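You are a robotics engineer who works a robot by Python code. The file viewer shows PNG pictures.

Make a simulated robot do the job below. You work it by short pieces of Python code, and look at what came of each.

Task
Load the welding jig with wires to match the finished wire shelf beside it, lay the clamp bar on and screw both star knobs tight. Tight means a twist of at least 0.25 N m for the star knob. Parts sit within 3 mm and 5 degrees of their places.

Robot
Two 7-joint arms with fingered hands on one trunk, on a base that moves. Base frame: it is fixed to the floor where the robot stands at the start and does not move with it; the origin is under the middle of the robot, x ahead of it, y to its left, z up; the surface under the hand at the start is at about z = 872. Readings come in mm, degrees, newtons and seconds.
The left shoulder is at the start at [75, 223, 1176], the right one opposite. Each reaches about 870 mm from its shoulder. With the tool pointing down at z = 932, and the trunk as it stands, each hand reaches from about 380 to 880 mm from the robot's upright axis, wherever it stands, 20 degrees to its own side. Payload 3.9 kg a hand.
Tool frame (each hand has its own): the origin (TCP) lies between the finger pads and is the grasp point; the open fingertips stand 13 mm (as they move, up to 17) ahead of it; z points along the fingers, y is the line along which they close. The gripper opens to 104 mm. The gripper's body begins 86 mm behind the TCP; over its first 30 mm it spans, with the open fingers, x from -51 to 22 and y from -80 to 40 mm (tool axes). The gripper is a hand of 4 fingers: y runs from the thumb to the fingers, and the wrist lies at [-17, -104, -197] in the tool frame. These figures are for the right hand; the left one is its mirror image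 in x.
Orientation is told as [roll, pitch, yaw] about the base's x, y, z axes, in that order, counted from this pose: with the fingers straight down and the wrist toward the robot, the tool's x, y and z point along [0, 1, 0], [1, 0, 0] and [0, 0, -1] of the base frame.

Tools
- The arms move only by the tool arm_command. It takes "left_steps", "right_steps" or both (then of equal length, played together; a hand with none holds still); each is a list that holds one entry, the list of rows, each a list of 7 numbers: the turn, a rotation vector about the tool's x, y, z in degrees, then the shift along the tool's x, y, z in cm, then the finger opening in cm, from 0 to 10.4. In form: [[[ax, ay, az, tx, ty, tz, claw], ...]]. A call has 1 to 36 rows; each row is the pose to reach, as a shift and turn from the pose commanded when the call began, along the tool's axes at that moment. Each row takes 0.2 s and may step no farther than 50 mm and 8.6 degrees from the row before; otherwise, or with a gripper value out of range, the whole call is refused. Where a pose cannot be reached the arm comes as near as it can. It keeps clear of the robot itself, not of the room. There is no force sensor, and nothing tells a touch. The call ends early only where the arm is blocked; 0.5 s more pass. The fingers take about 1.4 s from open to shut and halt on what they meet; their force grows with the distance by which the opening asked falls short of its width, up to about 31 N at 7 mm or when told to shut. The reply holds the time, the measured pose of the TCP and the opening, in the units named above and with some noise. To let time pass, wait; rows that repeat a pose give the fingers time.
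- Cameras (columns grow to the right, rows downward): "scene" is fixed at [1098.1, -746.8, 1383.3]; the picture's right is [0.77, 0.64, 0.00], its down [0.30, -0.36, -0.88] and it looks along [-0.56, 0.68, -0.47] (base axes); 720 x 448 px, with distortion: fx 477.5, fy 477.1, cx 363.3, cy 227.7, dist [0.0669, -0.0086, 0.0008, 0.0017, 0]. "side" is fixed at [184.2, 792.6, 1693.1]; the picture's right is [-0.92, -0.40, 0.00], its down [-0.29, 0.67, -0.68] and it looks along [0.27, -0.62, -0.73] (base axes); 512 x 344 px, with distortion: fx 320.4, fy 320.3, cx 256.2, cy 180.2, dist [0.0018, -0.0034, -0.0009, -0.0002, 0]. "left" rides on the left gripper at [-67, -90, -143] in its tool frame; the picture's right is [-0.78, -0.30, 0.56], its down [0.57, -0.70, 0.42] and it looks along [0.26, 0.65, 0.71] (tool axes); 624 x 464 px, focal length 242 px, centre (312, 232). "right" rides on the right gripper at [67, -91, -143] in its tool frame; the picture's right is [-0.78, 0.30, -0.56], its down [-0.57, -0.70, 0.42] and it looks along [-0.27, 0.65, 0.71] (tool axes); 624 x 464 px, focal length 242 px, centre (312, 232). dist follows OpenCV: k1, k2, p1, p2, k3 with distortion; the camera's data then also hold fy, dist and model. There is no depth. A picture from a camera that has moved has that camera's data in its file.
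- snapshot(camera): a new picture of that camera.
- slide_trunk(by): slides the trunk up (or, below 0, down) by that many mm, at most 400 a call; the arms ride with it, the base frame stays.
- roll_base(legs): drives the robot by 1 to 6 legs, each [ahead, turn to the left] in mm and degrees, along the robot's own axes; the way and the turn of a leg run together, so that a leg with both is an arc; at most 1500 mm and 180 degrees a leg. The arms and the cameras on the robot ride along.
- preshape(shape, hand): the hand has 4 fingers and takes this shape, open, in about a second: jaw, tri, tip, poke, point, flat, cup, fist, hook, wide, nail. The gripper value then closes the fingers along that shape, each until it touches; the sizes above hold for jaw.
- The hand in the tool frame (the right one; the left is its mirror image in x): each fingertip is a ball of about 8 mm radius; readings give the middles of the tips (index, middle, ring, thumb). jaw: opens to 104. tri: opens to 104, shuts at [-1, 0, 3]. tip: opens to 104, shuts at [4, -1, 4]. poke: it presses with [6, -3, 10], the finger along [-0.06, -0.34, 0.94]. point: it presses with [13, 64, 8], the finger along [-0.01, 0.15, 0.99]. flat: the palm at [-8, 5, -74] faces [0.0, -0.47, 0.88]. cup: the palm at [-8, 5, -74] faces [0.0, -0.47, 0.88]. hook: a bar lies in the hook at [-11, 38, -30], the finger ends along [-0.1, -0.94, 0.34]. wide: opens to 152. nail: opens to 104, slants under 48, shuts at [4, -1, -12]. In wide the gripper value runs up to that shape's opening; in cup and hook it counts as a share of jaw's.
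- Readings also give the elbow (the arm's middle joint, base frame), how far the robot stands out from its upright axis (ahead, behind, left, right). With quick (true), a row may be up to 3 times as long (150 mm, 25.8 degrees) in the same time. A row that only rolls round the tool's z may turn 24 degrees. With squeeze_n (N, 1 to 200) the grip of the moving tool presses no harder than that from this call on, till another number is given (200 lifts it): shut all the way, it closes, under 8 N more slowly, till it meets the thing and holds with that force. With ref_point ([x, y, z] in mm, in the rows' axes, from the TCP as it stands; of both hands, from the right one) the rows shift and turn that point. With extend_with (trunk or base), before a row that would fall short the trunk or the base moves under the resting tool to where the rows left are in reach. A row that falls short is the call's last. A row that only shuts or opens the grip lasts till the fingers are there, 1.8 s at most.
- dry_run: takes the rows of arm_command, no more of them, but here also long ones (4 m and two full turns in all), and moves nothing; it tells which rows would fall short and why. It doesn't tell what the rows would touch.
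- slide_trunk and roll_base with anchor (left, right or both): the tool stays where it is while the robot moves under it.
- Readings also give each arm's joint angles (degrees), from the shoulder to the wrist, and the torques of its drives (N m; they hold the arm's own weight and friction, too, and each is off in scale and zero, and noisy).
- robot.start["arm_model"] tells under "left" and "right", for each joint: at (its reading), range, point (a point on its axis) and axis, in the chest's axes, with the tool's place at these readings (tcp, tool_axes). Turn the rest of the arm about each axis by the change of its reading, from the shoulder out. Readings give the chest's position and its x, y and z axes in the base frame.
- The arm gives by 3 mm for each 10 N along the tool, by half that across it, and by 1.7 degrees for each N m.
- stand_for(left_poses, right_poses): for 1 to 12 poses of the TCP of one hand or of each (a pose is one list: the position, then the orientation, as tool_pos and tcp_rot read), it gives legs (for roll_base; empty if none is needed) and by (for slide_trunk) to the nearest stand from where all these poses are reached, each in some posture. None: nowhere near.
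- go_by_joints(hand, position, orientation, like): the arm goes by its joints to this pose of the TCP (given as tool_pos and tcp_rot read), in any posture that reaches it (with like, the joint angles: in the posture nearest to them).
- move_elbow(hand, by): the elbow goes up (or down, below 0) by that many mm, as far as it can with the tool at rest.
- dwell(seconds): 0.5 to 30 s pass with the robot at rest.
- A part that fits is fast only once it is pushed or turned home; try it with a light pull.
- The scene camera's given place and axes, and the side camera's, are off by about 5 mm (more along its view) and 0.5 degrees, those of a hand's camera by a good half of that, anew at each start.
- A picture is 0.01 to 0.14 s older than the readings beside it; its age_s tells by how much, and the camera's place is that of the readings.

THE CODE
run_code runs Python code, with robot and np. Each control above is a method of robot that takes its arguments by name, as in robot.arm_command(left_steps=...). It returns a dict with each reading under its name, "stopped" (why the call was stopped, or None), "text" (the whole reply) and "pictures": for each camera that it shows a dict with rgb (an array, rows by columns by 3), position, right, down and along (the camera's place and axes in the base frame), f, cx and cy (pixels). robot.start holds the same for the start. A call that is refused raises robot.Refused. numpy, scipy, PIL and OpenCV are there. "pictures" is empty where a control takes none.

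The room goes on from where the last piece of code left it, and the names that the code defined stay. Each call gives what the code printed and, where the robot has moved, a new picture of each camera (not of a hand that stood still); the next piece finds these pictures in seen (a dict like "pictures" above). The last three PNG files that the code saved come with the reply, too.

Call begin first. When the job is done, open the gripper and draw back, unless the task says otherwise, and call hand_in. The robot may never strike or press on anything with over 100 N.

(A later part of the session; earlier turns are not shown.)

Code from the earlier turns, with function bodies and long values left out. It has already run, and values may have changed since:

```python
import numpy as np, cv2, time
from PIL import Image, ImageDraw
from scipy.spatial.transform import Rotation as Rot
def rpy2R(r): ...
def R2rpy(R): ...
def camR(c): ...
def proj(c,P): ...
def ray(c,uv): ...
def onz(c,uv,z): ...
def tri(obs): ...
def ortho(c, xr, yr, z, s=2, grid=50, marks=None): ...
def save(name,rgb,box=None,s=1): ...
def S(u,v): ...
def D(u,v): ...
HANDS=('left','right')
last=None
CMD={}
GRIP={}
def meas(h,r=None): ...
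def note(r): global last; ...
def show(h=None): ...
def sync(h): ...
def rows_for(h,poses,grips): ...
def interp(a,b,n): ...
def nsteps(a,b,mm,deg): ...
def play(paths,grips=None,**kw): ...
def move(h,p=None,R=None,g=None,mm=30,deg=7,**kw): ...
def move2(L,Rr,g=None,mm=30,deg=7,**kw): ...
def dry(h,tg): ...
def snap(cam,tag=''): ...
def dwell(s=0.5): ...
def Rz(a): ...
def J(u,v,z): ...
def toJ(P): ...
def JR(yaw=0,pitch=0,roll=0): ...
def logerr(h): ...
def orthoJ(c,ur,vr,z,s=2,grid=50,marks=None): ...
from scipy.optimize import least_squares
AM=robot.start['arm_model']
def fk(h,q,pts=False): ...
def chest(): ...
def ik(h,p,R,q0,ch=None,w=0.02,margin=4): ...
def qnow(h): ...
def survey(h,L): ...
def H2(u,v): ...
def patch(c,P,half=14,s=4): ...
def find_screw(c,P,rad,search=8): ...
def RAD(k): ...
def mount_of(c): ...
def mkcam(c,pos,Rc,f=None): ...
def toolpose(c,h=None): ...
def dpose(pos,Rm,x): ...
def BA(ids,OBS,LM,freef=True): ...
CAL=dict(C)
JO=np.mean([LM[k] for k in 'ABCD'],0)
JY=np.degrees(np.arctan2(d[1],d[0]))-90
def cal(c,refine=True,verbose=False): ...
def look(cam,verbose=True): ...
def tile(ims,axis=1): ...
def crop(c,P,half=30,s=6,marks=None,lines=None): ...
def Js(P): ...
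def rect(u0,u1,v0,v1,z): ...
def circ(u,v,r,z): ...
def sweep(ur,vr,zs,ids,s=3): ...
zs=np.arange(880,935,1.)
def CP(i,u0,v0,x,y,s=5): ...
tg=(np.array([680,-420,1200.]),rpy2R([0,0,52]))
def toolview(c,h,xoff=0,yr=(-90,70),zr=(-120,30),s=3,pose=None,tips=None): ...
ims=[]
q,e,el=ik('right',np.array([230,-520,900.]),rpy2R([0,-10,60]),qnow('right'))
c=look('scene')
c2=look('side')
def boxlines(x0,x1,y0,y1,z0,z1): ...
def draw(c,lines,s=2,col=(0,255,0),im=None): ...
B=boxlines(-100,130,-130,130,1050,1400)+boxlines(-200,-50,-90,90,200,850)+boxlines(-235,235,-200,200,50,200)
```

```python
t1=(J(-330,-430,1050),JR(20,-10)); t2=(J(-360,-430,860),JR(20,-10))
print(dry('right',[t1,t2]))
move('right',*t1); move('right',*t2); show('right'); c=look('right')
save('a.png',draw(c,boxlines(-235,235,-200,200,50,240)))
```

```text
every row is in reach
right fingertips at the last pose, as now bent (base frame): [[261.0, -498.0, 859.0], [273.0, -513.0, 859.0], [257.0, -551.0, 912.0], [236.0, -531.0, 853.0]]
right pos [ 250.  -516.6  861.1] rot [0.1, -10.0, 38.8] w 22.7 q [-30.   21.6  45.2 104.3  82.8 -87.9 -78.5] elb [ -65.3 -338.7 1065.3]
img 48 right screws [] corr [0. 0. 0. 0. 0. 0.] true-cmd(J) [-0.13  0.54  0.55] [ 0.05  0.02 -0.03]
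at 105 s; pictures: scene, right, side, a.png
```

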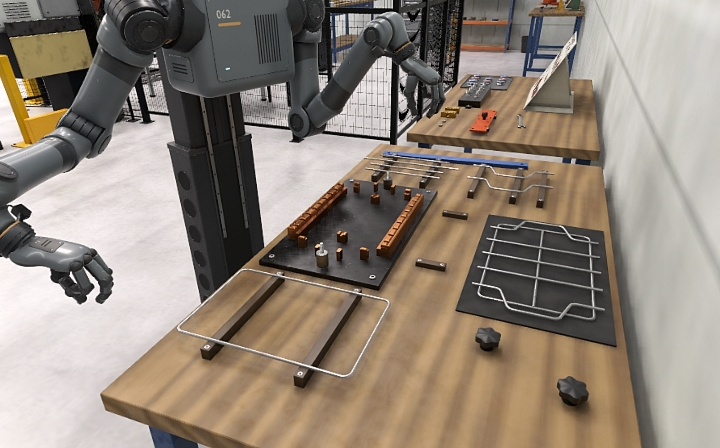

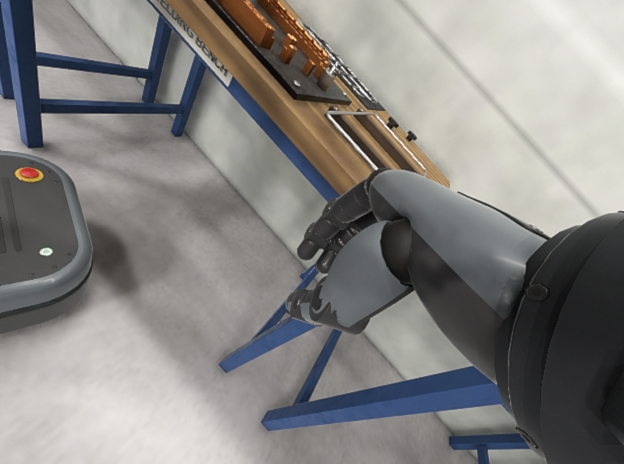

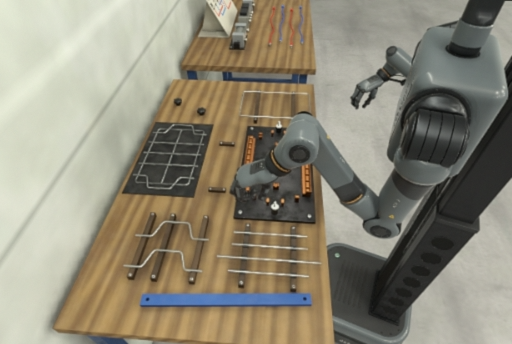

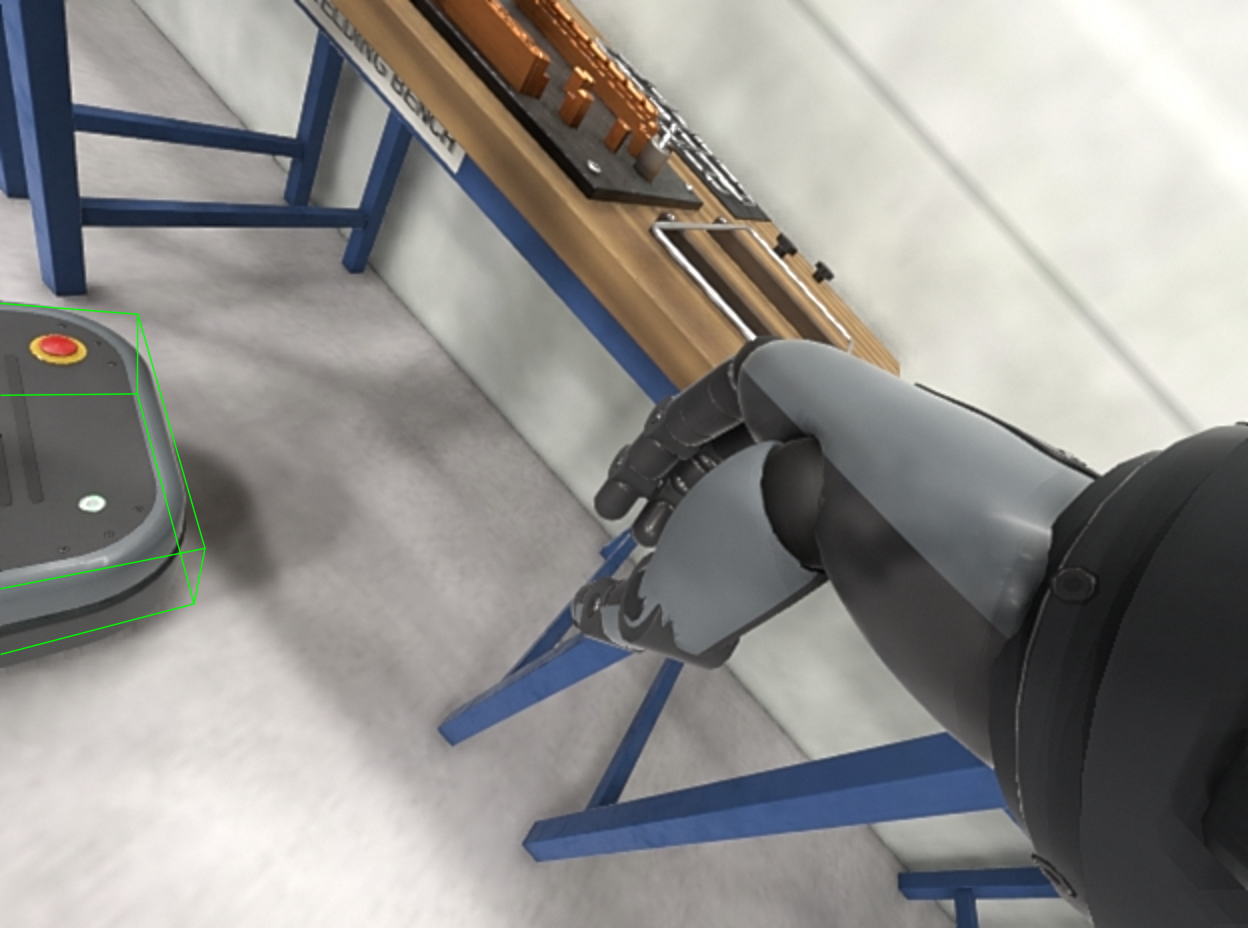

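```python
print('legs',toJ(onz(c,H2(448,736),0)),toJ(onz(c,H2(70,290),0)))
move('right',*t1); move('right',np.array([480,-300,1080.]),rpy2R([0,0,20]))
lib8=r'''
from scipy.ndimage import map_coordinates
def seg(a,b,step=6,m0=0,m1=0):
    a=np.array(a,float);b=np.array(b,float);Ln=np.linalg.norm(b-a);t=(b-a)/Ln
    s=np.linspace(m0,Ln-m1,max(2,int((Ln-m0-m1)/step))); return a+s[:,None]*t,np.tile(t,(len(s),1))
def cat(L): return np.concatenate([l[0] for l in L]),np.concatenate([l[1] for l in L])
# models in their own frame (jig orientation)
FR=[[95,150,0],[-95,150,0],[-95,-150,0],[95,-150,0],[95,150,0]]
HD=[[-110,0,0],[-60,0,0],[-40,55,0],[40,55,0],[60,0,0],[110,0,0]]
MODEL={'frame':(cat([seg(FR[i],FR[i+1],6,14,14) for i in range(4)]),FR),
 'cross':(seg([-110,0,0],[110,0,0],4,4,4),[[-110,0,0],[110,0,0]]),
 'spine':(seg([-147,0,0],[147,0,0],5,4,4),[[-147,0,0],[147,0,0]]),
 'handle':(cat([seg(HD[i],HD[i+1],3,4 if i==0 else 8,4 if i==4 else 8) for i in range(5)]),HD)}
def handmask(c):
    H,W=c['rgb'].shape[:2]; m=np.ones((H,W),np.uint8)
    if c['cam'] in HANDS:
        w=np.linalg.norm(c['tips'][c['cam']][0]-c['tips'][c['cam']][3])
        if w<60: poly=np.array([[624,205],[565,212],[545,228],[460,185],[380,163],[325,195],[290,250],[280,305],[310,335],[365,342],[385,318],[415,300],[490,385],[510,464],[624,464]])
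        else: poly=np.array([[624,205],[565,212],[545,228],[460,185],[380,163],[303,210],[310,270],[255,365],[275,388],[365,348],[415,300],[490,385],[510,464],[624,464]])
        if c['cam']=='left': poly[:,0]=623-poly[:,0]
        cv2.fillPoly(m,[poly.astype(np.int32)],0)
    return m
def wire_obs(c,P,T,search=3.0,r=2.5,thr=14):
    g=np.minimum(c['rgb'][...,2].astype(np.float32),165); mk=handmask(c); H,W=g.shape
    view=P-c['position']; n=np.cross(T,view); n/=np.linalg.norm(n,axis=1)[:,None]
    ds=np.arange(-search-r-2,search+r+2.01,0.2); out=[]
    uv0=proj(c,P)
    for i in range(len(P)):
        if not np.isfinite(uv0[i]).all() or not(4<uv0[i,0]<W-5 and 4<uv0[i,1]<H-5) or not mk[int(uv0[i,1]),int(uv0[i,0])]: continue
        Q=P[i]+ds[:,None,None]*n[i]+np.array([-2,-1,0,1,2.])[None,:,None]*T[i]; uv=proj(c,Q)
        if not np.isfinite(uv).all(): continue
        pr=map_coordinates(g,[uv[...,1],uv[...,0]],order=1,mode='nearest').mean(1)
        mmpx=np.linalg.norm(view[i])/c['f']; w=max(0.6,0.55*mmpx)
        f=lambda d:np.interp(d,ds,pr); d=np.arange(-search,search+.01,0.1)
        a=f(d-r+w)-f(d-r-w); b=f(d+r-w)-f(d+r+w); s=np.sqrt(np.clip(a,0,None)*np.clip(b,0,None)); k=np.argmax(s)
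        if s[k]>thr and 0<k<len(d)-1: out.append((i,P[i]+d[k]*n[i],mmpx))
    return out
def poseX(p,R,x): return p+Rz(JY)@x[:3], Rz(JY)@Rot.from_rotvec(np.radians(x[3:])).as_matrix()@Rz(-JY)@R
def wfit(model,cams,p,R,sig=(3,3,3,3,3,3),searches=(4,2,1.5),verbose=True,sel=None):
    (Pm,Tm),_=MODEL[model]; x=np.zeros(6)
    if sel is not None: k=sel(Pm); Pm=Pm[k];Tm=Tm[k]
    for sr in searches:
        pp,RR=poseX(p,R,x); P=pp+Pm@RR.T; T=Tm@RR.T; O=[]
        for c in cams:
            for i,Q,mmpx in wire_obs(c,P,T,sr):
                n=np.cross(T[i],Q-c['position']); O.append((i,Q,n/np.linalg.norm(n),mmpx,c['id']))
        if not O: print('no obs'); return pp,RR
        I=[o[0] for o in O]; Q=np.array([o[1] for o in O]); N=np.array([o[2] for o in O]); S=np.array([o[3] for o in O])*0.5+0.3
        def res(x):
            pp,RR=poseX(p,R,x); return ((pp+Pm[I]@RR.T-Q)*N).sum(1)
        def f(x):
            e=res(x)/S*2; return np.r_[0.3*np.sign(e)*np.sqrt(np.log1p(e*e)),x/np.array(sig)]
        s=least_squares(f,x); x=s.x
    pp,RR=poseX(p,R,x); e=res(x); idd=np.array([o[4] for o in O])
    if verbose: print(model,'J',toJ(pp),'rot',Rot.from_matrix(Rz(-JY)@RR).as_euler('zyx',degrees=True)[::-1] if 0 else Rot.from_matrix(Rz(-JY)@RR).as_euler('xyz',degrees=True),'dx',x,'sd',np.sqrt(np.diag(np.linalg.inv(s.jac.T@s.jac))),{int(i):(int((idd==i).sum()),round(float(np.median(e[idd==i])),2),round(float(np.median(np.abs(e[idd==i]))),2)) for i in np.unique(idd)})
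    return pp,RR
def wline(model,p,R): return p+np.array(MODEL[model][1],float)@R.T
'''
open('lib8.py','w').write(lib8); exec(lib8)
Fp,FRm=wfit('frame',[CAL[i] for i in (6,7,15,16,17,18,21,32)],J(20,-381,880.5),Rz(JY-90))
def chestJ(u,v,hd,z): return J(u,v,z),Rz(JY+hd)
def chk(h,p,R,ch,q0=None):
    q,e,el=ik(h,p,R,np.array([15,40,-15,115,55,-90,-20.]) if q0 is None else q0,ch); print('  ',h,'err %.1f'%e,q,'elbJ',toJ(el)); return q
for stand in [(-300,-60,-45,1240),(-290,-90,-45,1260),(-320,-60,-45,1200)]:
    print(stand); ch=chestJ(*stand)
    for z in (884,980):
        chk('left',J(170,-381,z),JR(180),ch); chk('right',J(-130,-381,z),JR(0),ch)
ch=chestJ(-470,0,0,1240); chk('left',J(0,150,894),JR(-90),ch); chk('right',J(0,-150,894),JR(90),ch)
```

```text
legs [-112.43 -554.37    0.  ] [-93.3  539.43   0.  ]
frame J [  20.28 -380.27  881.96] rot [ -0.04  -0.01 -89.96] dx [ 0.28  0.73  1.46 -0.01  0.04  0.04] sd [0.16 0.11 0.18 0.12 0.11 0.07] {6: (89, 0.0, 0.1), 7: (39, 0.0, 0.2), 15: (62, 0.09, 0.2), 16: (100, -0.09, 0.15), 17: (91, -0.09, 0.1), 18: (24, 0.3, 0.3), 21: (96, 0.0, 0.1), 32: (136, 0.29, 0.31)}
(-300, -60, -45, 1240)
   left err 0.0 [  45.7    20.44  -26.7    69.17   75.81 -108.64  -95.51] elbJ [ 116.14  -82.66 1071.98]
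   right err 2.0 [-32.36 -19.   -25.49 140.    -0.04 -89.27 -46.37] elbJ [-405.42 -109.78  993.65]
   left err 0.0 [  52.51   29.45  -29.71   78.03   90.83 -111.    -84.55] elbJ [ 152.14  -72.5  1115.14]
   right err 40.2 [ -10.16  -19.    -24.77  140.     -5.2  -111.    -33.53] elbJ [-345.58 -180.44  969.87]
(-290, -90, -45, 1260)
   left err 0.0 [  38.97   23.61  -27.22   77.58   76.31 -107.81  -94.21] elbJ [ 124.45  -78.64 1071.38]
   right err 3.8 [-42.22 -19.   -31.51 140.    -2.57 -82.36 -49.  ] elbJ [-414.68 -107.42 1036.09]
   left err 0.0 [  45.2    31.71  -27.81   86.73   89.91 -111.    -83.07] elbJ [ 159.15  -70.87 1110.43]
   right err 48.4 [ -19.77  -19.    -33.78  140.    -11.34 -105.61  -33.83] elbJ [-361.4  -176.27  997.81]
(-320, -60, -45, 1200)
   left err 0.0 [  49.99   23.69  -26.73   68.59   80.66 -111.    -94.1 ] elbJ [ 112.86  -85.16 1054.9 ]
   right err 7.8 [-23.7  -19.   -27.42 140.    -3.49 -96.48 -39.65] elbJ [-403.26 -136.5   940.78]
   left err 0.0 [  59.18   34.12  -33.18   74.81   98.34 -111.    -84.71] elbJ [ 149.37  -74.09 1112.67]
   right err 42.1 [  -5.58  -19.    -28.86  140.     -8.92 -111.    -28.6 ] elbJ [-350.99 -192.69  930.04]
   left err 0.0 [ 13.33  35.47 -16.81 114.67  71.3  -89.3  -50.72] elbJ [-303.78  379.47 1013.52]
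   right err 0.0 [ 13.34  35.46 -16.83 114.67  71.29 -89.29 -50.71] elbJ [-303.74 -379.52 1013.52]
at 110 s; pictures: scene, right, side
```

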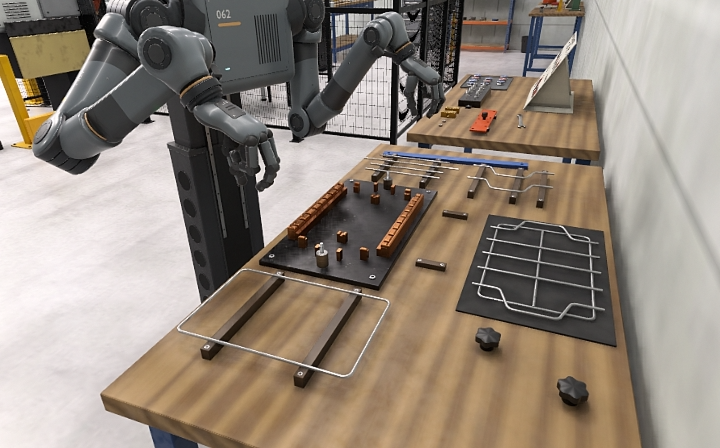

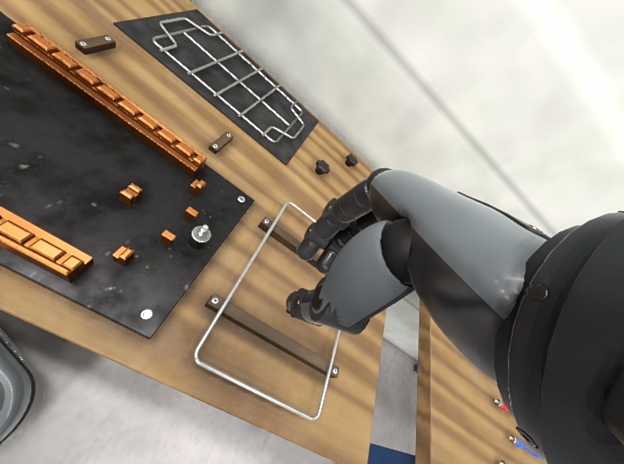

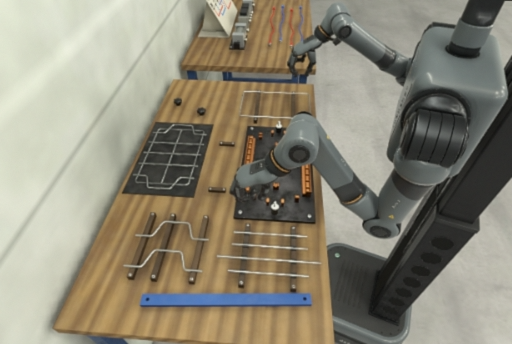

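```python
zs=np.arange(870,890,0.5)
for n,ur,vr,ids_ in [('rail',(-72,-48),(-350,-295),[6,7,16,17,21]),('railend',(-72,-48),(-282,-262),[6,7,16,17,21,18]),('railend2',(88,112),(-282,-262),[6,15,16,17,21])]:
    sv=sweep(ur,vr,zs,ids_); print(n,zs[np.argmax(sv)],sv.max())
def tube(c,a,b,r=2.5):
    a=np.array(a);b=np.array(b); n=np.cross(b-a,a-c['position']); n/=np.linalg.norm(n); return [[a+r*n,b+r*n],[a-r*n,b-r*n]]
ims=[]
for z in (880.5,882):
    ims.append(tile([crop(CAL[i],J(-60,-285.3,881),20,8,lines=tube(CAL[i],J(-120,-285.3,z),J(-66,-285.3,z))+[rect(-67.5,-52.5,-400,-266,878)]) for i in (16,18,7,32)]))
ims.append(tile([crop(CAL[i],J(-129.7,-300,881),20,8,lines=tube(CAL[i],J(-129.7,-305,880.5),J(-129.7,-400,880.5))) for i in (16,18,21,48)]))
save('a.png',tile(ims,0))
```

```text
rail 876.5 0.4480421
railend 878.0 0.69559455
railend2 878.0 0.55966014
at 110 s; pictures: a.png
```

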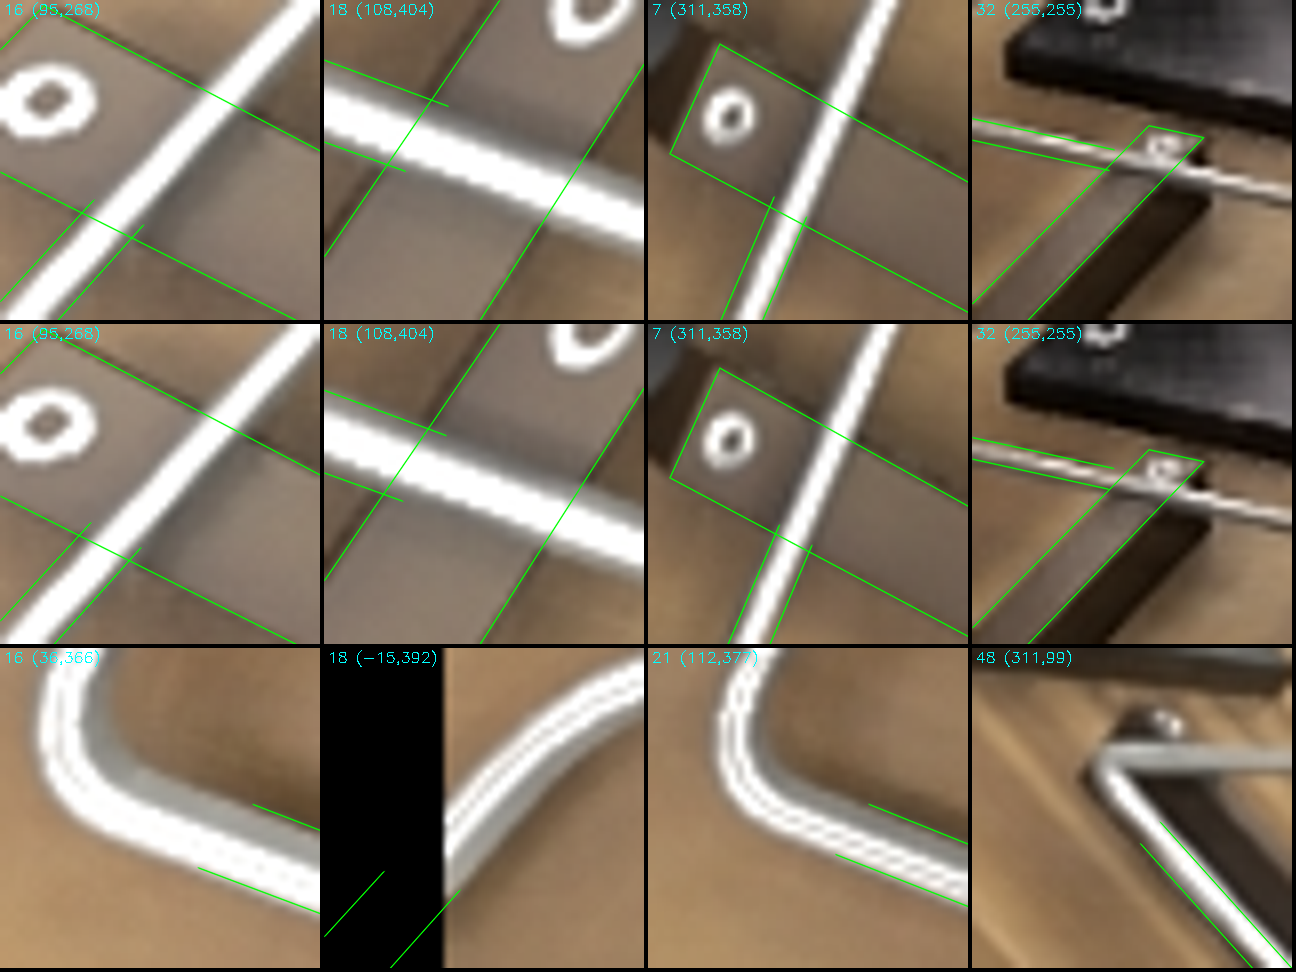

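```python
def margin(h,q):
    rg=np.array(AM[h]['range']); return np.min(np.minimum(q-rg[:,0],rg[:,1]-q))
def ikm(h,p,R,ch,q0):
    for m in (20,14,9,5):
        q,e,el=ik(h,p,R,q0,ch,margin=m)
        if e<0.3: return q,m,el
    return q,-e,el
t=time.time()
for u in (-290,-330):
  for v in (-90,-40,10):
    for hd in (-35,-50,-65):
        z=1260; ch=chestJ(u,v,hd,z)
        a=ikm('left',J(170,-381,884),JR(180),ch,np.array([45,20,-26,70,75,-100,-95.])); b=ikm('right',J(-130,-381,884),JR(0),ch,np.array([0,30,-20,130,40,-90,-20.]))
        print(u,v,hd,'L',round(a[1],1),a[0].round(),'R',round(b[1],1),b[0].round())
print(time.time()-t)
```

```text
-290 -90 -35 L 20 [ 59.  22. -54.  63.  95. -95. -99.] R -37.4 [-42. -18. -25. 139.  -3. -80. -43.]
-290 -90 -50 L 20 [ 41.  42. -40.  85.  94. -95. -91.] R 5 [-35.  -6. -34. 139.   2. -82. -38.]
-290 -90 -65 L 20 [ 17.  55. -19.  99.  95. -95. -89.] R 14 [-23.  -5. -42. 130.   4. -85. -36.]
-290 -40 -35 L 20 [  69.    7.  -54.   36.   95.  -95. -108.] R -25.3 [-31. -18.  -9. 139.   8. -88. -47.]
-290 -40 -50 L 20 [ 49.  34. -43.  71.  93. -95. -94.] R 5 [-18.  25. -30. 139.  22. -74. -14.]
-290 -40 -65 L 20 [ 27.  50. -25.  89.  94. -95. -89.] R 14 [ -2.  19. -41. 129.  24. -78. -16.]
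-290 10 -35 L -23.7 [  75.   -2.  -50.   21.   91.  -91. -113.] R -5.2 [-24. -18.   2. 139.  15. -92. -51.]
-290 10 -50 L 20 [ 58.  24. -45.  52.  92. -95. -99.] R 9 [-13.  25. -22. 134.  31. -76. -17.]
-290 10 -65 L 20 [ 37.  45. -30.  77.  93. -95. -91.] R 20 [  3.  19. -35. 124.  31. -78. -19.]
-330 -90 -35 L 20 [  66.   19.  -59.   47.  101.  -95. -108.] R -12.2 [-39. -18. -27. 139.  -4. -79. -40.]
-330 -90 -50 L 20 [ 46.  43. -44.  75.  98. -95. -98.] R 9 [-20.   9. -39. 135.   6. -78. -17.]
-330 -90 -65 L 20 [ 22.  58. -22.  91.  98. -95. -94.] R 14 [ -2.  14. -51. 127.  14. -78.  -9.]
-330 -40 -35 L -13.0 [  74.    3.  -50.   21.   91.  -96. -118.] R -2.0 [-31. -18. -14. 139.   5. -85. -44.]
-330 -40 -50 L 20 [  55.   34.  -47.   60.   97.  -95. -101.] R 9 [-10.  21. -33. 133.  20. -76. -10.]
-330 -40 -65 L 20 [ 32.  53. -29.  80.  97. -95. -95.] R 20 [  3.  15. -44. 123.  22. -78. -13.]
-330 10 -35 L -39.8 [  75.    0.  -51.   21.   91.  -90. -116.] R 5 [-23.  23. -12. 138.  28. -73. -15.]
-330 10 -50 L 20 [  68.   20.  -52.   30.   99.  -95. -112.] R 14 [ -6.  22. -26. 129.  28. -76. -14.]
-330 10 -65 L 20 [ 42.  47. -35.  67.  97. -95. -98.] R 20 [  8.  15. -38. 118.  29. -78. -17.]
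7.101366281509399
at 110 s; pictures: none, as the robot has not moved
```

```python
lib9=r'''
def carry(f):
    p0,Ra=chest(); r=note(f()); p1,Rb=chest()
    a=Rot.from_matrix(Rb@Ra.T).as_rotvec()[2]; D=Rz(np.degrees(a))
    for h in HANDS:
        CMD[h]=(p1+D@(CMD[h][0]-p0),D@CMD[h][1]); print(h,'meas-cmd',logerr(h))
    print('stand',standJ(),'z',p1[2]); return r
def standJ():
    p,R=chest(); q=toJ(p); return np.array([q[0],q[1],(np.degrees(np.arctan2(R[1,0],R[0,0]))-JY+180)%360-180])
def trunk(by): return carry(lambda:robot.slide_trunk(by=float(by)))
def roll(legs): return carry(lambda:robot.roll_base(legs=[[float(a),float(b)] for a,b in legs]))
def wrap(a): return (a+180)%360-180
def legs_to(u,v,hd,back=False):
    s=standJ(); d=np.array([u,v])-s[:2]; a=np.degrees(np.arctan2(d[1],d[0]))+(180 if back else 0); Ln=np.linalg.norm(d)*(-1 if back else 1)
    return [[0,wrap(a-s[2])],[Ln,0],[0,wrap(hd-a)]]
def rebias(h,c):
    # take the camera-located tool pose as the commanded one
    CMD[h]=(CMD[h][0]+c['true'][0]-c['cmd'][h][0], c['true'][1]@c['cmd'][h][1].T@CMD[h][1])
'''
open('lib9.py','w').write(lib9); exec(lib9)
move2((np.array([480,220,1080.]),rpy2R([0,0,-60])),(np.array([480,-240,1080.]),rpy2R([0,0,50])))
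lg=legs_to(-320,-20,-62); print(lg); roll(lg); print(last['text'])
```

```text
[[0, np.float64(-36.47458305773506)], [np.float64(193.69952777387422), 0], [0, np.float64(-6.643705293292953)]]
left meas-cmd [-1.56  1.51  2.    0.1  -0.02 -0.1 ]
right meas-cmd [-1.74 -1.8  -1.2  -0.02  0.2  -0.1 ]
stand [-323.11  -16.88  -62.38] z 1296.1
clock: 117.1
left_tool_pos: [650.9, -282.9, 1082.0]
left_tcp_rot: [0.0, 0.1, -103.6]
left_gripper_width: 24.1
left_shape: tri
left_fingertips: [[-9.3, 20.2, 4.6], [11.2, 20.5, 3.7], [29.8, -6.9, -54.2], [-0.3, -22.1, 2.8]]
left_joint angles: [12.6, 34.8, 3.5, 128.4, 66.9, -99.9, -21.9]
left_joint torques: [14.19, 5.73, 4.91, 4.06, -0.31, 0.73, -0.05]
left_elbow: [532.6, 52.0, 1071.8]
right_tool_pos: [334.1, -619.9, 1078.8]
right_tcp_rot: [0.0, 0.2, 6.4]
right_gripper_width: 22.7
right_shape: tri
right_fingertips: [[9.1, 20.3, 3.7], [-11.3, 19.7, 4.0], [-30.6, -7.1, -54.3], [-1.1, -21.6, 3.5]]
right_joint angles: [7.8, 46.2, 2.3, 130.8, 68.4, -88.6, -12.0]
right_joint torques: [5.59, 4.65, 7.71, 5.13, -0.34, 0.77, 0.15]
right_elbow: [-47.5, -518.4, 1102.7]
trunk travel left (down, up): [-749.0, 191.0]
robot x, y, heading: [148.3, -117.7, -43.5]
stands out: [539.0, 236.0, 460.0, 510.0]
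chest position: [151.8, -114.7, 1296.1]
chest axes: [[0.7254, -0.6883, 0.0001], [0.6883, 0.7254, 0.0], [0.0, 0.0001, 1.0]]
at 117 s; pictures: scene, right, left, side
```

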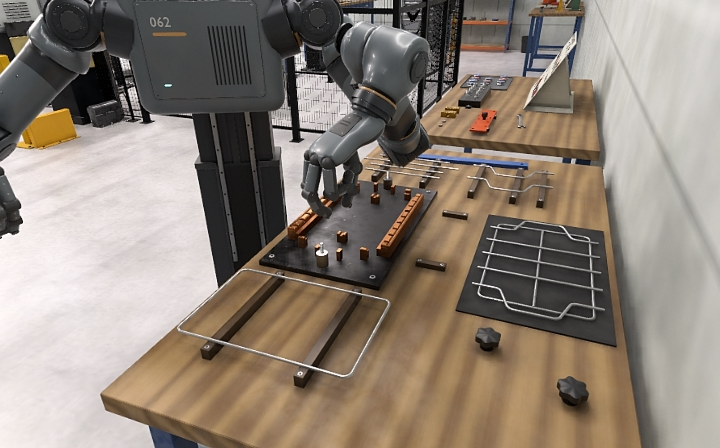

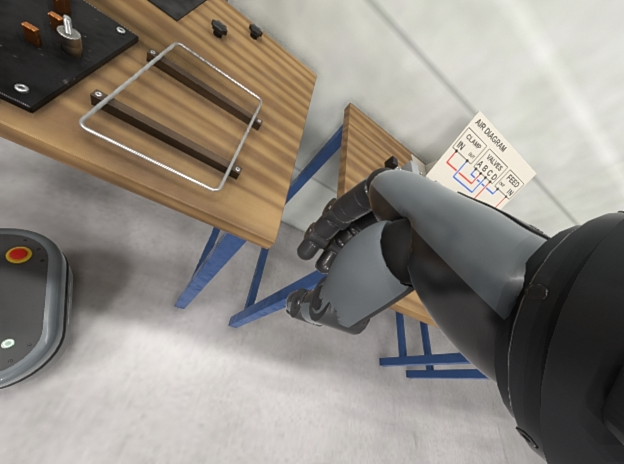

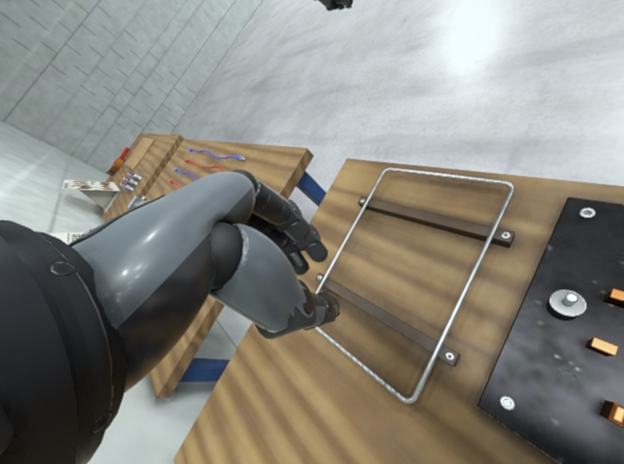

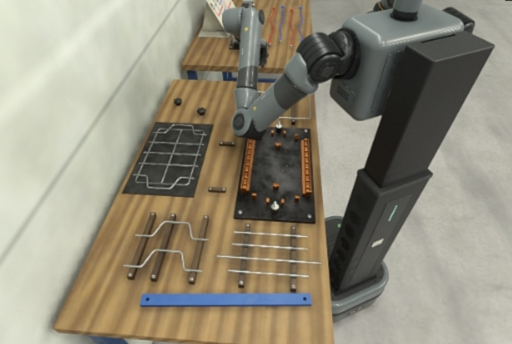

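```python
FC=np.array([20.2,-380.3])
def fpose(z): return (J(FC[0]+150,FC[1],z),JR(180)),(J(FC[0]-150,FC[1],z),JR(0))
L1,R1=fpose(990); L2,R2=fpose(915); L3,R3=fpose(884)
print(dry('left',[L1,L2,L3])); print(dry('right',[R1,R2,R3]))
move2(L1,R1); move2(L2,R2,g=22); dwell(); show()
cl=look('left'); cr=look('right'); print(logerr('left'),logerr('right'))
```

```text
every row is in reach
left fingertips at the last pose, as now bent (base frame): [[714.0, -296.0, 882.0], [720.0, -315.0, 882.0], [752.0, -324.0, 940.0], [757.0, -291.0, 883.0]]
every row is in reach
right fingertips at the last pose, as now bent (base frame): [[467.0, -382.0, 878.0], [474.0, -400.0, 878.0], [454.0, -427.0, 937.0], [431.0, -404.0, 880.0]]
left pos [ 734.  -300.5  915.8] rot [-0.2, -0.1, -161.0] w 21.5 q [ 37.1  42.6 -27.2  73.1  89.4 -99.  -95.5] elb [ 608.7  -15.4 1146.7]
right pos [ 451.3 -397.   914.5] rot [-0.3, 0.2, 19.0] w 20.9 q [ 10.4  31.2 -46.9 124.8  30.9 -68.8  -2.4] elb [  13.3 -467.2 1045.2]
img 49 left screws ['A', 'f0', 'f1'] corr [ 0.45 -0.32  0.25  0.02 -0.02  0.12] true-cmd(J) [-0.96 -0.84  0.65] [0.11 0.02 0.18]
img 50 right screws ['A', 'B', 's2', 'f0', 'f1'] corr [-1.14 -0.61 -0.69 -0.1   0.14  0.01] true-cmd(J) [-1.92 -0.51 -0.94] [-0.2   0.27  0.07]
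[-2.18 -1.58  0.8   0.16  0.16  0.12] [-1.02 -0.99 -0.5  -0.35  0.09  0.12]
at 121 s; pictures: scene, right, left, side
```

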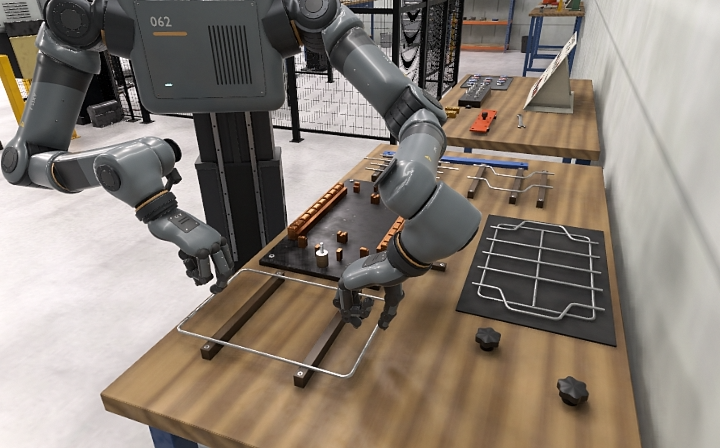

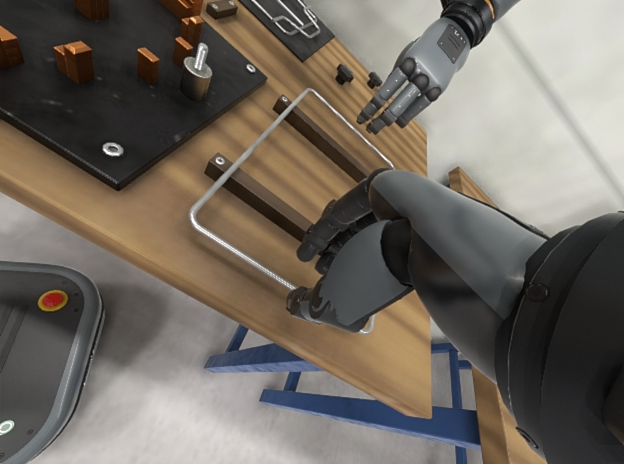

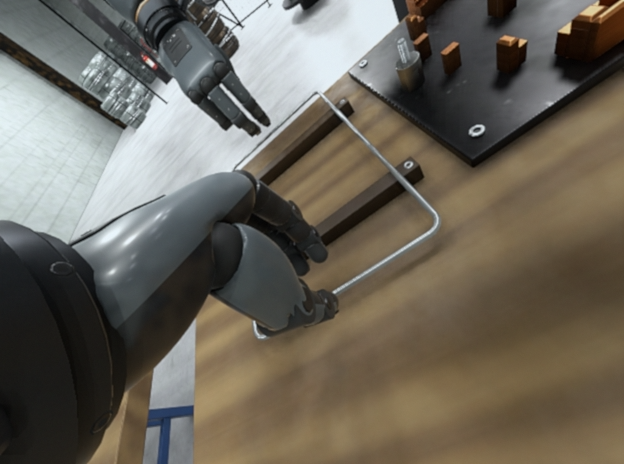

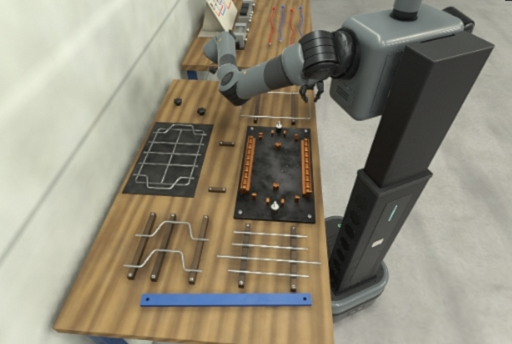

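```python
rebias('left',cl); rebias('right',cr)
move2(*fpose(884.6),mm=10); dwell(); show()
cl=look('left'); cr=look('right'); cs=look('scene')
def ball(c,P,r=8):
    d=P-c['position']; d/=np.linalg.norm(d); a=np.cross(d,[0,0,1.]); a/=np.linalg.norm(a); b=np.cross(d,a); t=np.linspace(0,2*np.pi,25)
    return P+r*(np.cos(t)[:,None]*a+np.sin(t)[:,None]*b)
def tipsW(h,ch):
    p,R=ch['true']; return p+ch['tips'][h]@R.T
def tipcrop(c,h,ch,half=45,s=5,extra=[]):
    T=tipsW(h,ch); return crop(c,ch['true'][0],half,s,lines=[ball(c,T[i]) for i in (0,1,3)]+extra)
save('a.png',tile([tile([tipcrop(cl,'left',cl),tipcrop(cr,'right',cr),tipcrop(cs,'left',cl,25,9)]),tile([tipcrop(cr,'left',cl,25,9),tipcrop(cl,'right',cr,25,9),tipcrop(cs,'right',cr,25,9)])],0))
```

```text
left pos [ 736.6 -297.   884.9] rot [0.4, 0.1, -161.5] w 21.5 q [ 36.9  40.6 -28.7  68.5  87.6 -96.8 -99.9] elb [ 607.3  -24.7 1137.9]
right pos [ 453.  -395.8  884.7] rot [0.0, -0.2, 19.0] w 20.9 q [  9.1  30.7 -48.4 120.9  29.7 -64.2  -4. ] elb [  12.  -463.  1041.5]
img 51 left screws ['A', 'f0', 'f1'] corr [ 1.23  0.69 -0.68 -0.04 -0.03 -0.15] true-cmd(J) [ 1.9   1.09 -0.53] [-0.25 -0.07 -0.34]
img 52 right screws ['A', 'B', 'f0', 'f1'] corr [-0.47  0.49  0.16  0.04  0.01  0.01] true-cmd(J) [0.07 0.6  0.21] [ 0.04 -0.11  0.06]
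at 123 s; pictures: scene, right, left, side, a.png
```

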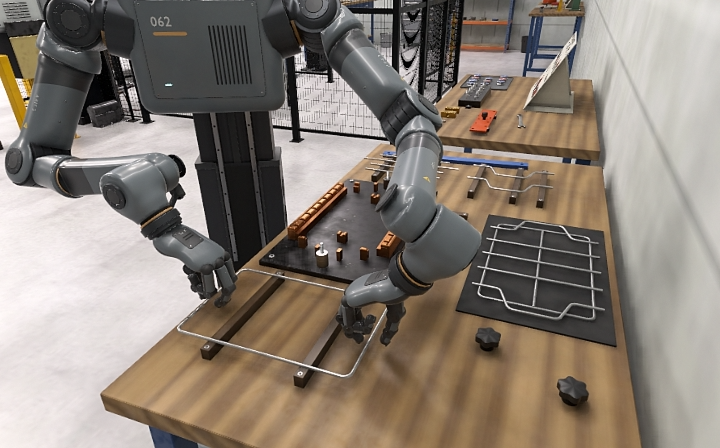

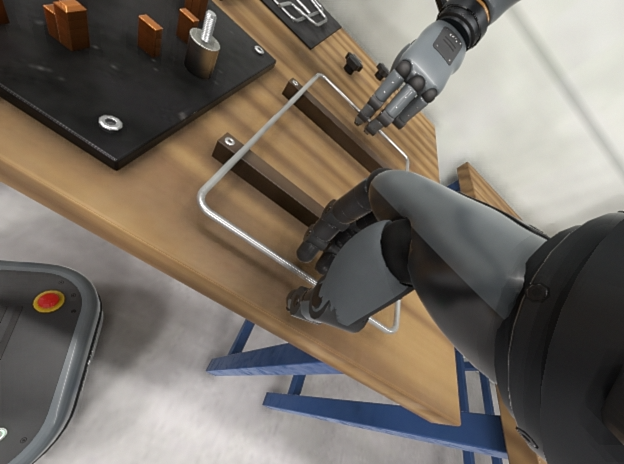

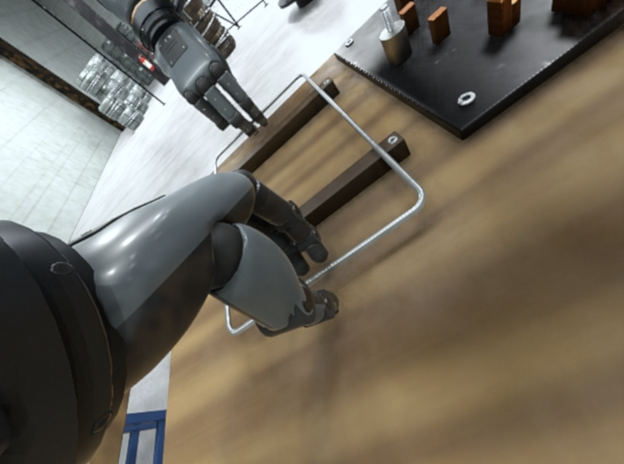

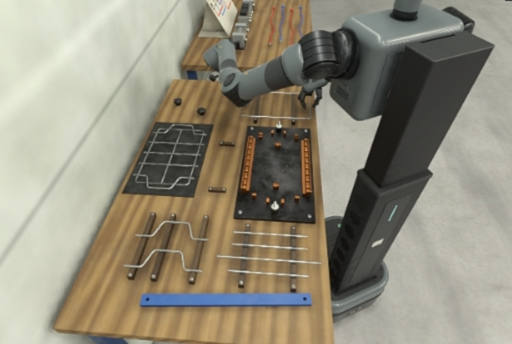

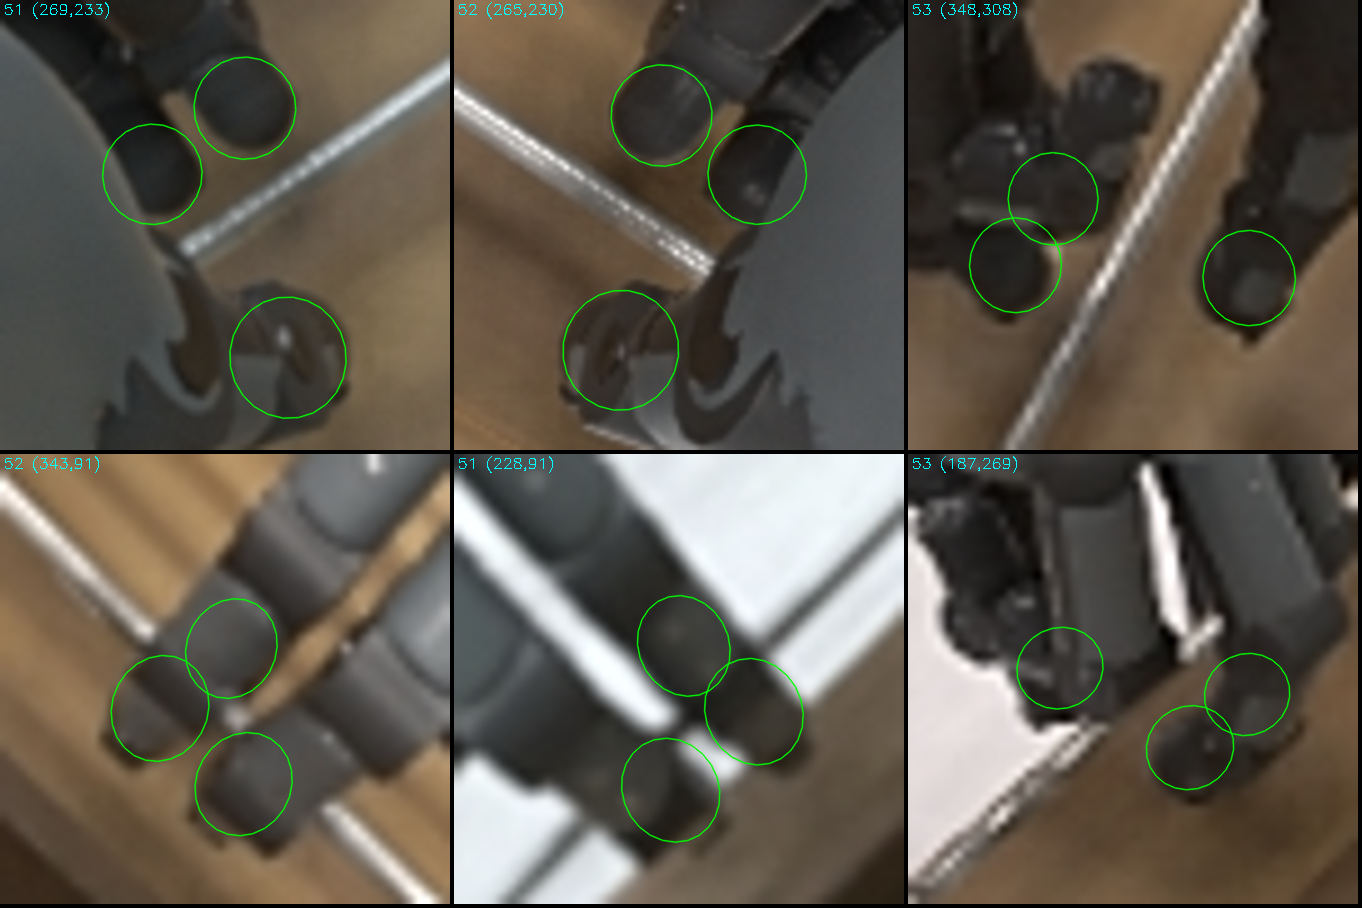

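```python
CMD['left']=(CMD['left'][0]+Rz(JY)@np.array([1.3,0.7,-0.2]),Rz(-0.2)@CMD['left'][1])
move2(*fpose(884.3),g=12)
play({h:[CMD[h]]*4 for h in HANDS},{'left':0,'right':0},squeeze_n=20); show()
print(last['left_fingertips'],last['right_fingertips'])
move2(*fpose(893),mm=4); dwell(); show(); print(last['left_fingertips'],last['right_fingertips'])
cl=look('left'); cr=look('right'); cs=look('scene')
Fp,FRm=wfit('frame',[cl,cr,cs],J(*FC,889.5),Rz(JY-90))
save('a.png',tile([tipcrop(cl,'left',cl),tipcrop(cr,'right',cr),tipcrop(cs,'left',cl,25,9)]))
```

```text
left pos [ 736.6 -298.2  883.8] rot [0.4, 0.1, -161.5] w 0.0 q [ 36.9  40.5 -28.7  68.5  87.5 -96.7 -99.9] elb [ 607.3  -24.7 1137.9]
right pos [ 452.2 -394.8  885.1] rot [0.0, -0.2, 19.0] w 2.7 q [  9.1  30.6 -48.4 120.9  29.7 -64.3  -3.9] elb [  12.  -463.  1041.5]
[[-7.6, 6.7, 3.1], [10.4, 3.8, 0.4], [30.2, -6.4, -62.9], [0.7, -1.8, 1.3]] [[7.3, 6.8, 4.4], [-11.3, 9.5, 3.9], [-30.2, -7.5, -54.6], [0.3, -8.6, 1.8]]
left pos [ 737.1 -297.5  894.4] rot [0.2, 0.1, -161.0] w 0.0 q [ 36.6  41.3 -28.   70.1  88.  -97.2 -98.4] elb [ 604.7  -16.  1139. ]
right pos [ 453.1 -395.6  892.2] rot [0.0, -0.2, 19.0] w 0.0 q [  9.4  30.8 -48.1 121.9  30.  -65.3  -3.5] elb [  14.6 -465.2 1044.5]
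[[-7.6, 6.7, 3.1], [10.4, 3.8, 0.4], [30.6, -3.8, -65.1], [0.3, -2.2, 1.1]] [[6.6, 5.1, 3.7], [-11.5, 3.8, 2.6], [-30.0, -6.1, -60.2], [0.5, -3.3, 2.4]]
img 54 left screws ['A', 'f1'] corr [ 1.32  0.22 -0.69 -0.01 -0.1   0.08] true-cmd(J) [1.99 0.31 0.01] [-0.14 -0.14  0.14]
img 55 right screws ['A', 'B', 'f0', 'f1'] corr [-0.78  0.38 -0.13  0.04  0.03 -0.02] true-cmd(J) [-0.19  0.68 -0.53] [ 0.05 -0.08  0.04]
frame J [  19.76 -380.25  889.9 ] rot [  1.29  -0.57 -89.12] dx [-0.44  0.05  0.4  -0.56 -1.3   0.88] sd [2.82 0.4  1.12 0.57 1.63 0.35] {54: (39, -0.07, 0.22), 55: (45, 0.0, 0.08), 56: (20, 0.1, 0.56)}
at 127 s; pictures: scene, right, left, side, a.png
```

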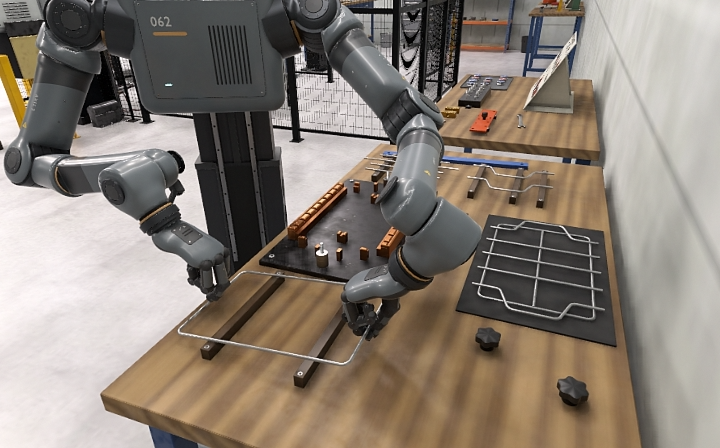

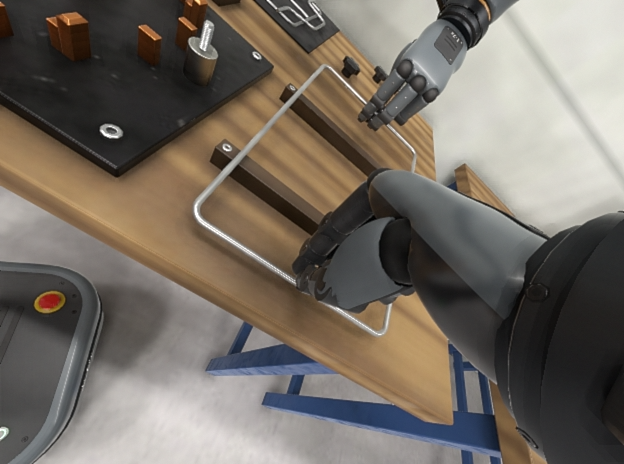

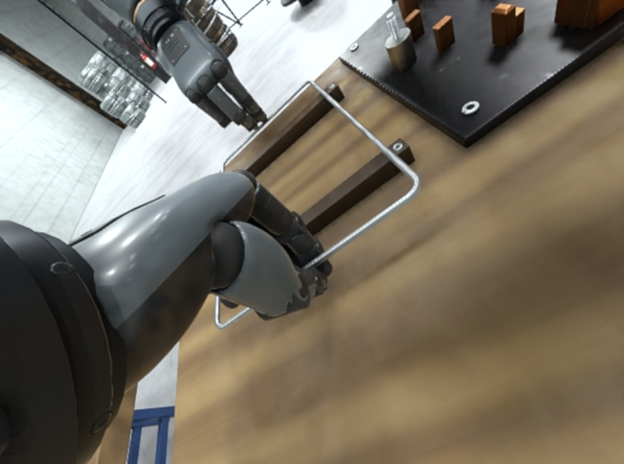

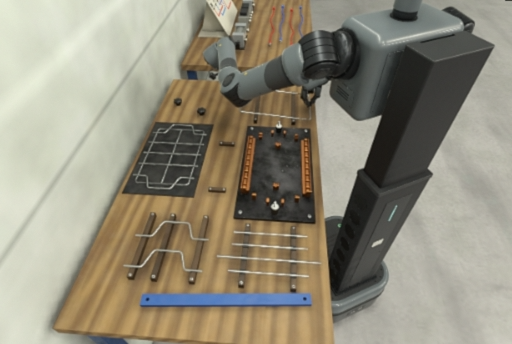

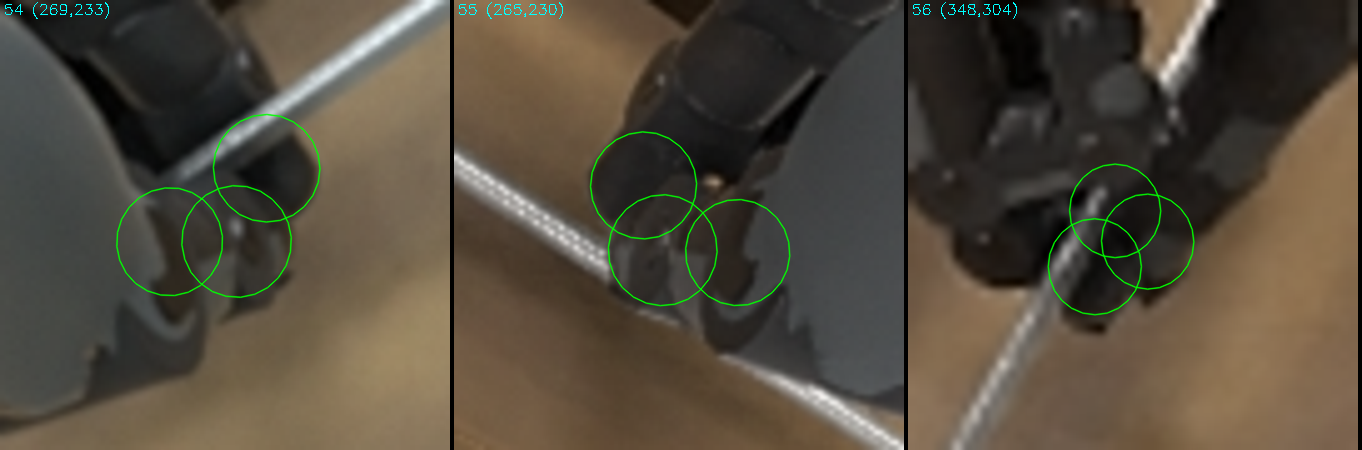

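```python
Fp,FRm=wfit('frame',[cl,cr,cs],J(FC[0],FC[1],889),Rot.from_rotvec(Rz(JY)@np.radians([0,-5.5,0])).as_matrix()@Rz(JY-90),searches=(6,4,2,1.5))
for h,c in (('left',cl),('right',cr)):
    p,R=c['true']; e=Fp+FRm@np.array([0,150 if h=='left' else -150,0]); print(h,'wire in tool',R.T@(e-p),R.T@FRm[:,0])
move('right',J(FC[0]-150,FC[1],905),g=22)
move('left',J(FC[0]+150,FC[1],876),mm=4)
for g in (3,6,9,12):
    play({'left':[CMD['left']]*2},{'left':g}); print(g,last['left_gripper_width'],last['left_fingertips'])
move('left',g=22); move('left',J(FC[0]+150,FC[1],905)); dwell()
cl=look('left'); cr=look('right'); cs=look('scene')
Fp,FRm=wfit('frame',[cl,cr,cs],J(*FC,881),Rz(JY-90),searches=(6,4,2,1.5))
```

```text
frame J [  19.28 -380.48  890.09] rot [  5.24   0.09 -89.83] dx [-0.92 -0.18  1.09  0.09  0.26  0.18] sd [0.36 0.2  0.34 0.19 0.14 0.12] {54: (55, -0.12, 0.22), 55: (78, -0.01, 0.09), 56: (110, 0.06, 0.45)}
left wire in tool [  0.07   3.51 -10.78] [ 1. -0.  0.]
right wire in tool [-1.31 -0.13 16.07] [-1.  0.  0.]
3 3.3 [[-7.7, 9.4, 4.2], [10.6, 9.1, 4.2], [30.3, -7.4, -57.2], [1.0, -9.2, 3.3]]
6 6.7 [[-7.5, 10.4, 4.2], [10.7, 9.7, 3.7], [29.8, -7.9, -55.8], [0.3, -10.7, 3.4]]
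9 10.5 [[-7.6, 12.9, 4.2], [11.0, 11.8, 4.1], [30.2, -7.4, -54.2], [-0.2, -12.7, 2.8]]
12 12.9 [[-8.3, 14.3, 4.4], [10.5, 14.3, 3.7], [30.2, -7.4, -54.2], [-0.4, -14.5, 2.5]]
img 57 left screws ['A', 'f0', 'f1'] corr [ 1.07  0.68 -0.56 -0.02 -0.1   0.08] true-cmd(J) [ 0.91  1.16 -1.01] [-0.15 -0.13  0.14]
img 58 right screws ['A', 'B', 'f0', 'f1'] corr [-0.36  0.02  0.01  0.02 -0.01 -0.01] true-cmd(J) [ 0.15  0.51 -0.24] [ 0.01 -0.12  0.05]
frame J [  17.54 -380.14  881.99] rot [ -0.27   0.15 -89.68] dx [-2.66  0.16  0.99  0.15  0.27  0.32] sd [0.3  0.21 0.35 0.19 0.15 0.13] {57: (54, -0.12, 0.23), 58: (73, -0.02, 0.1), 59: (111, 0.02, 0.27)}
at 134 s; pictures: scene, right, left, side
```

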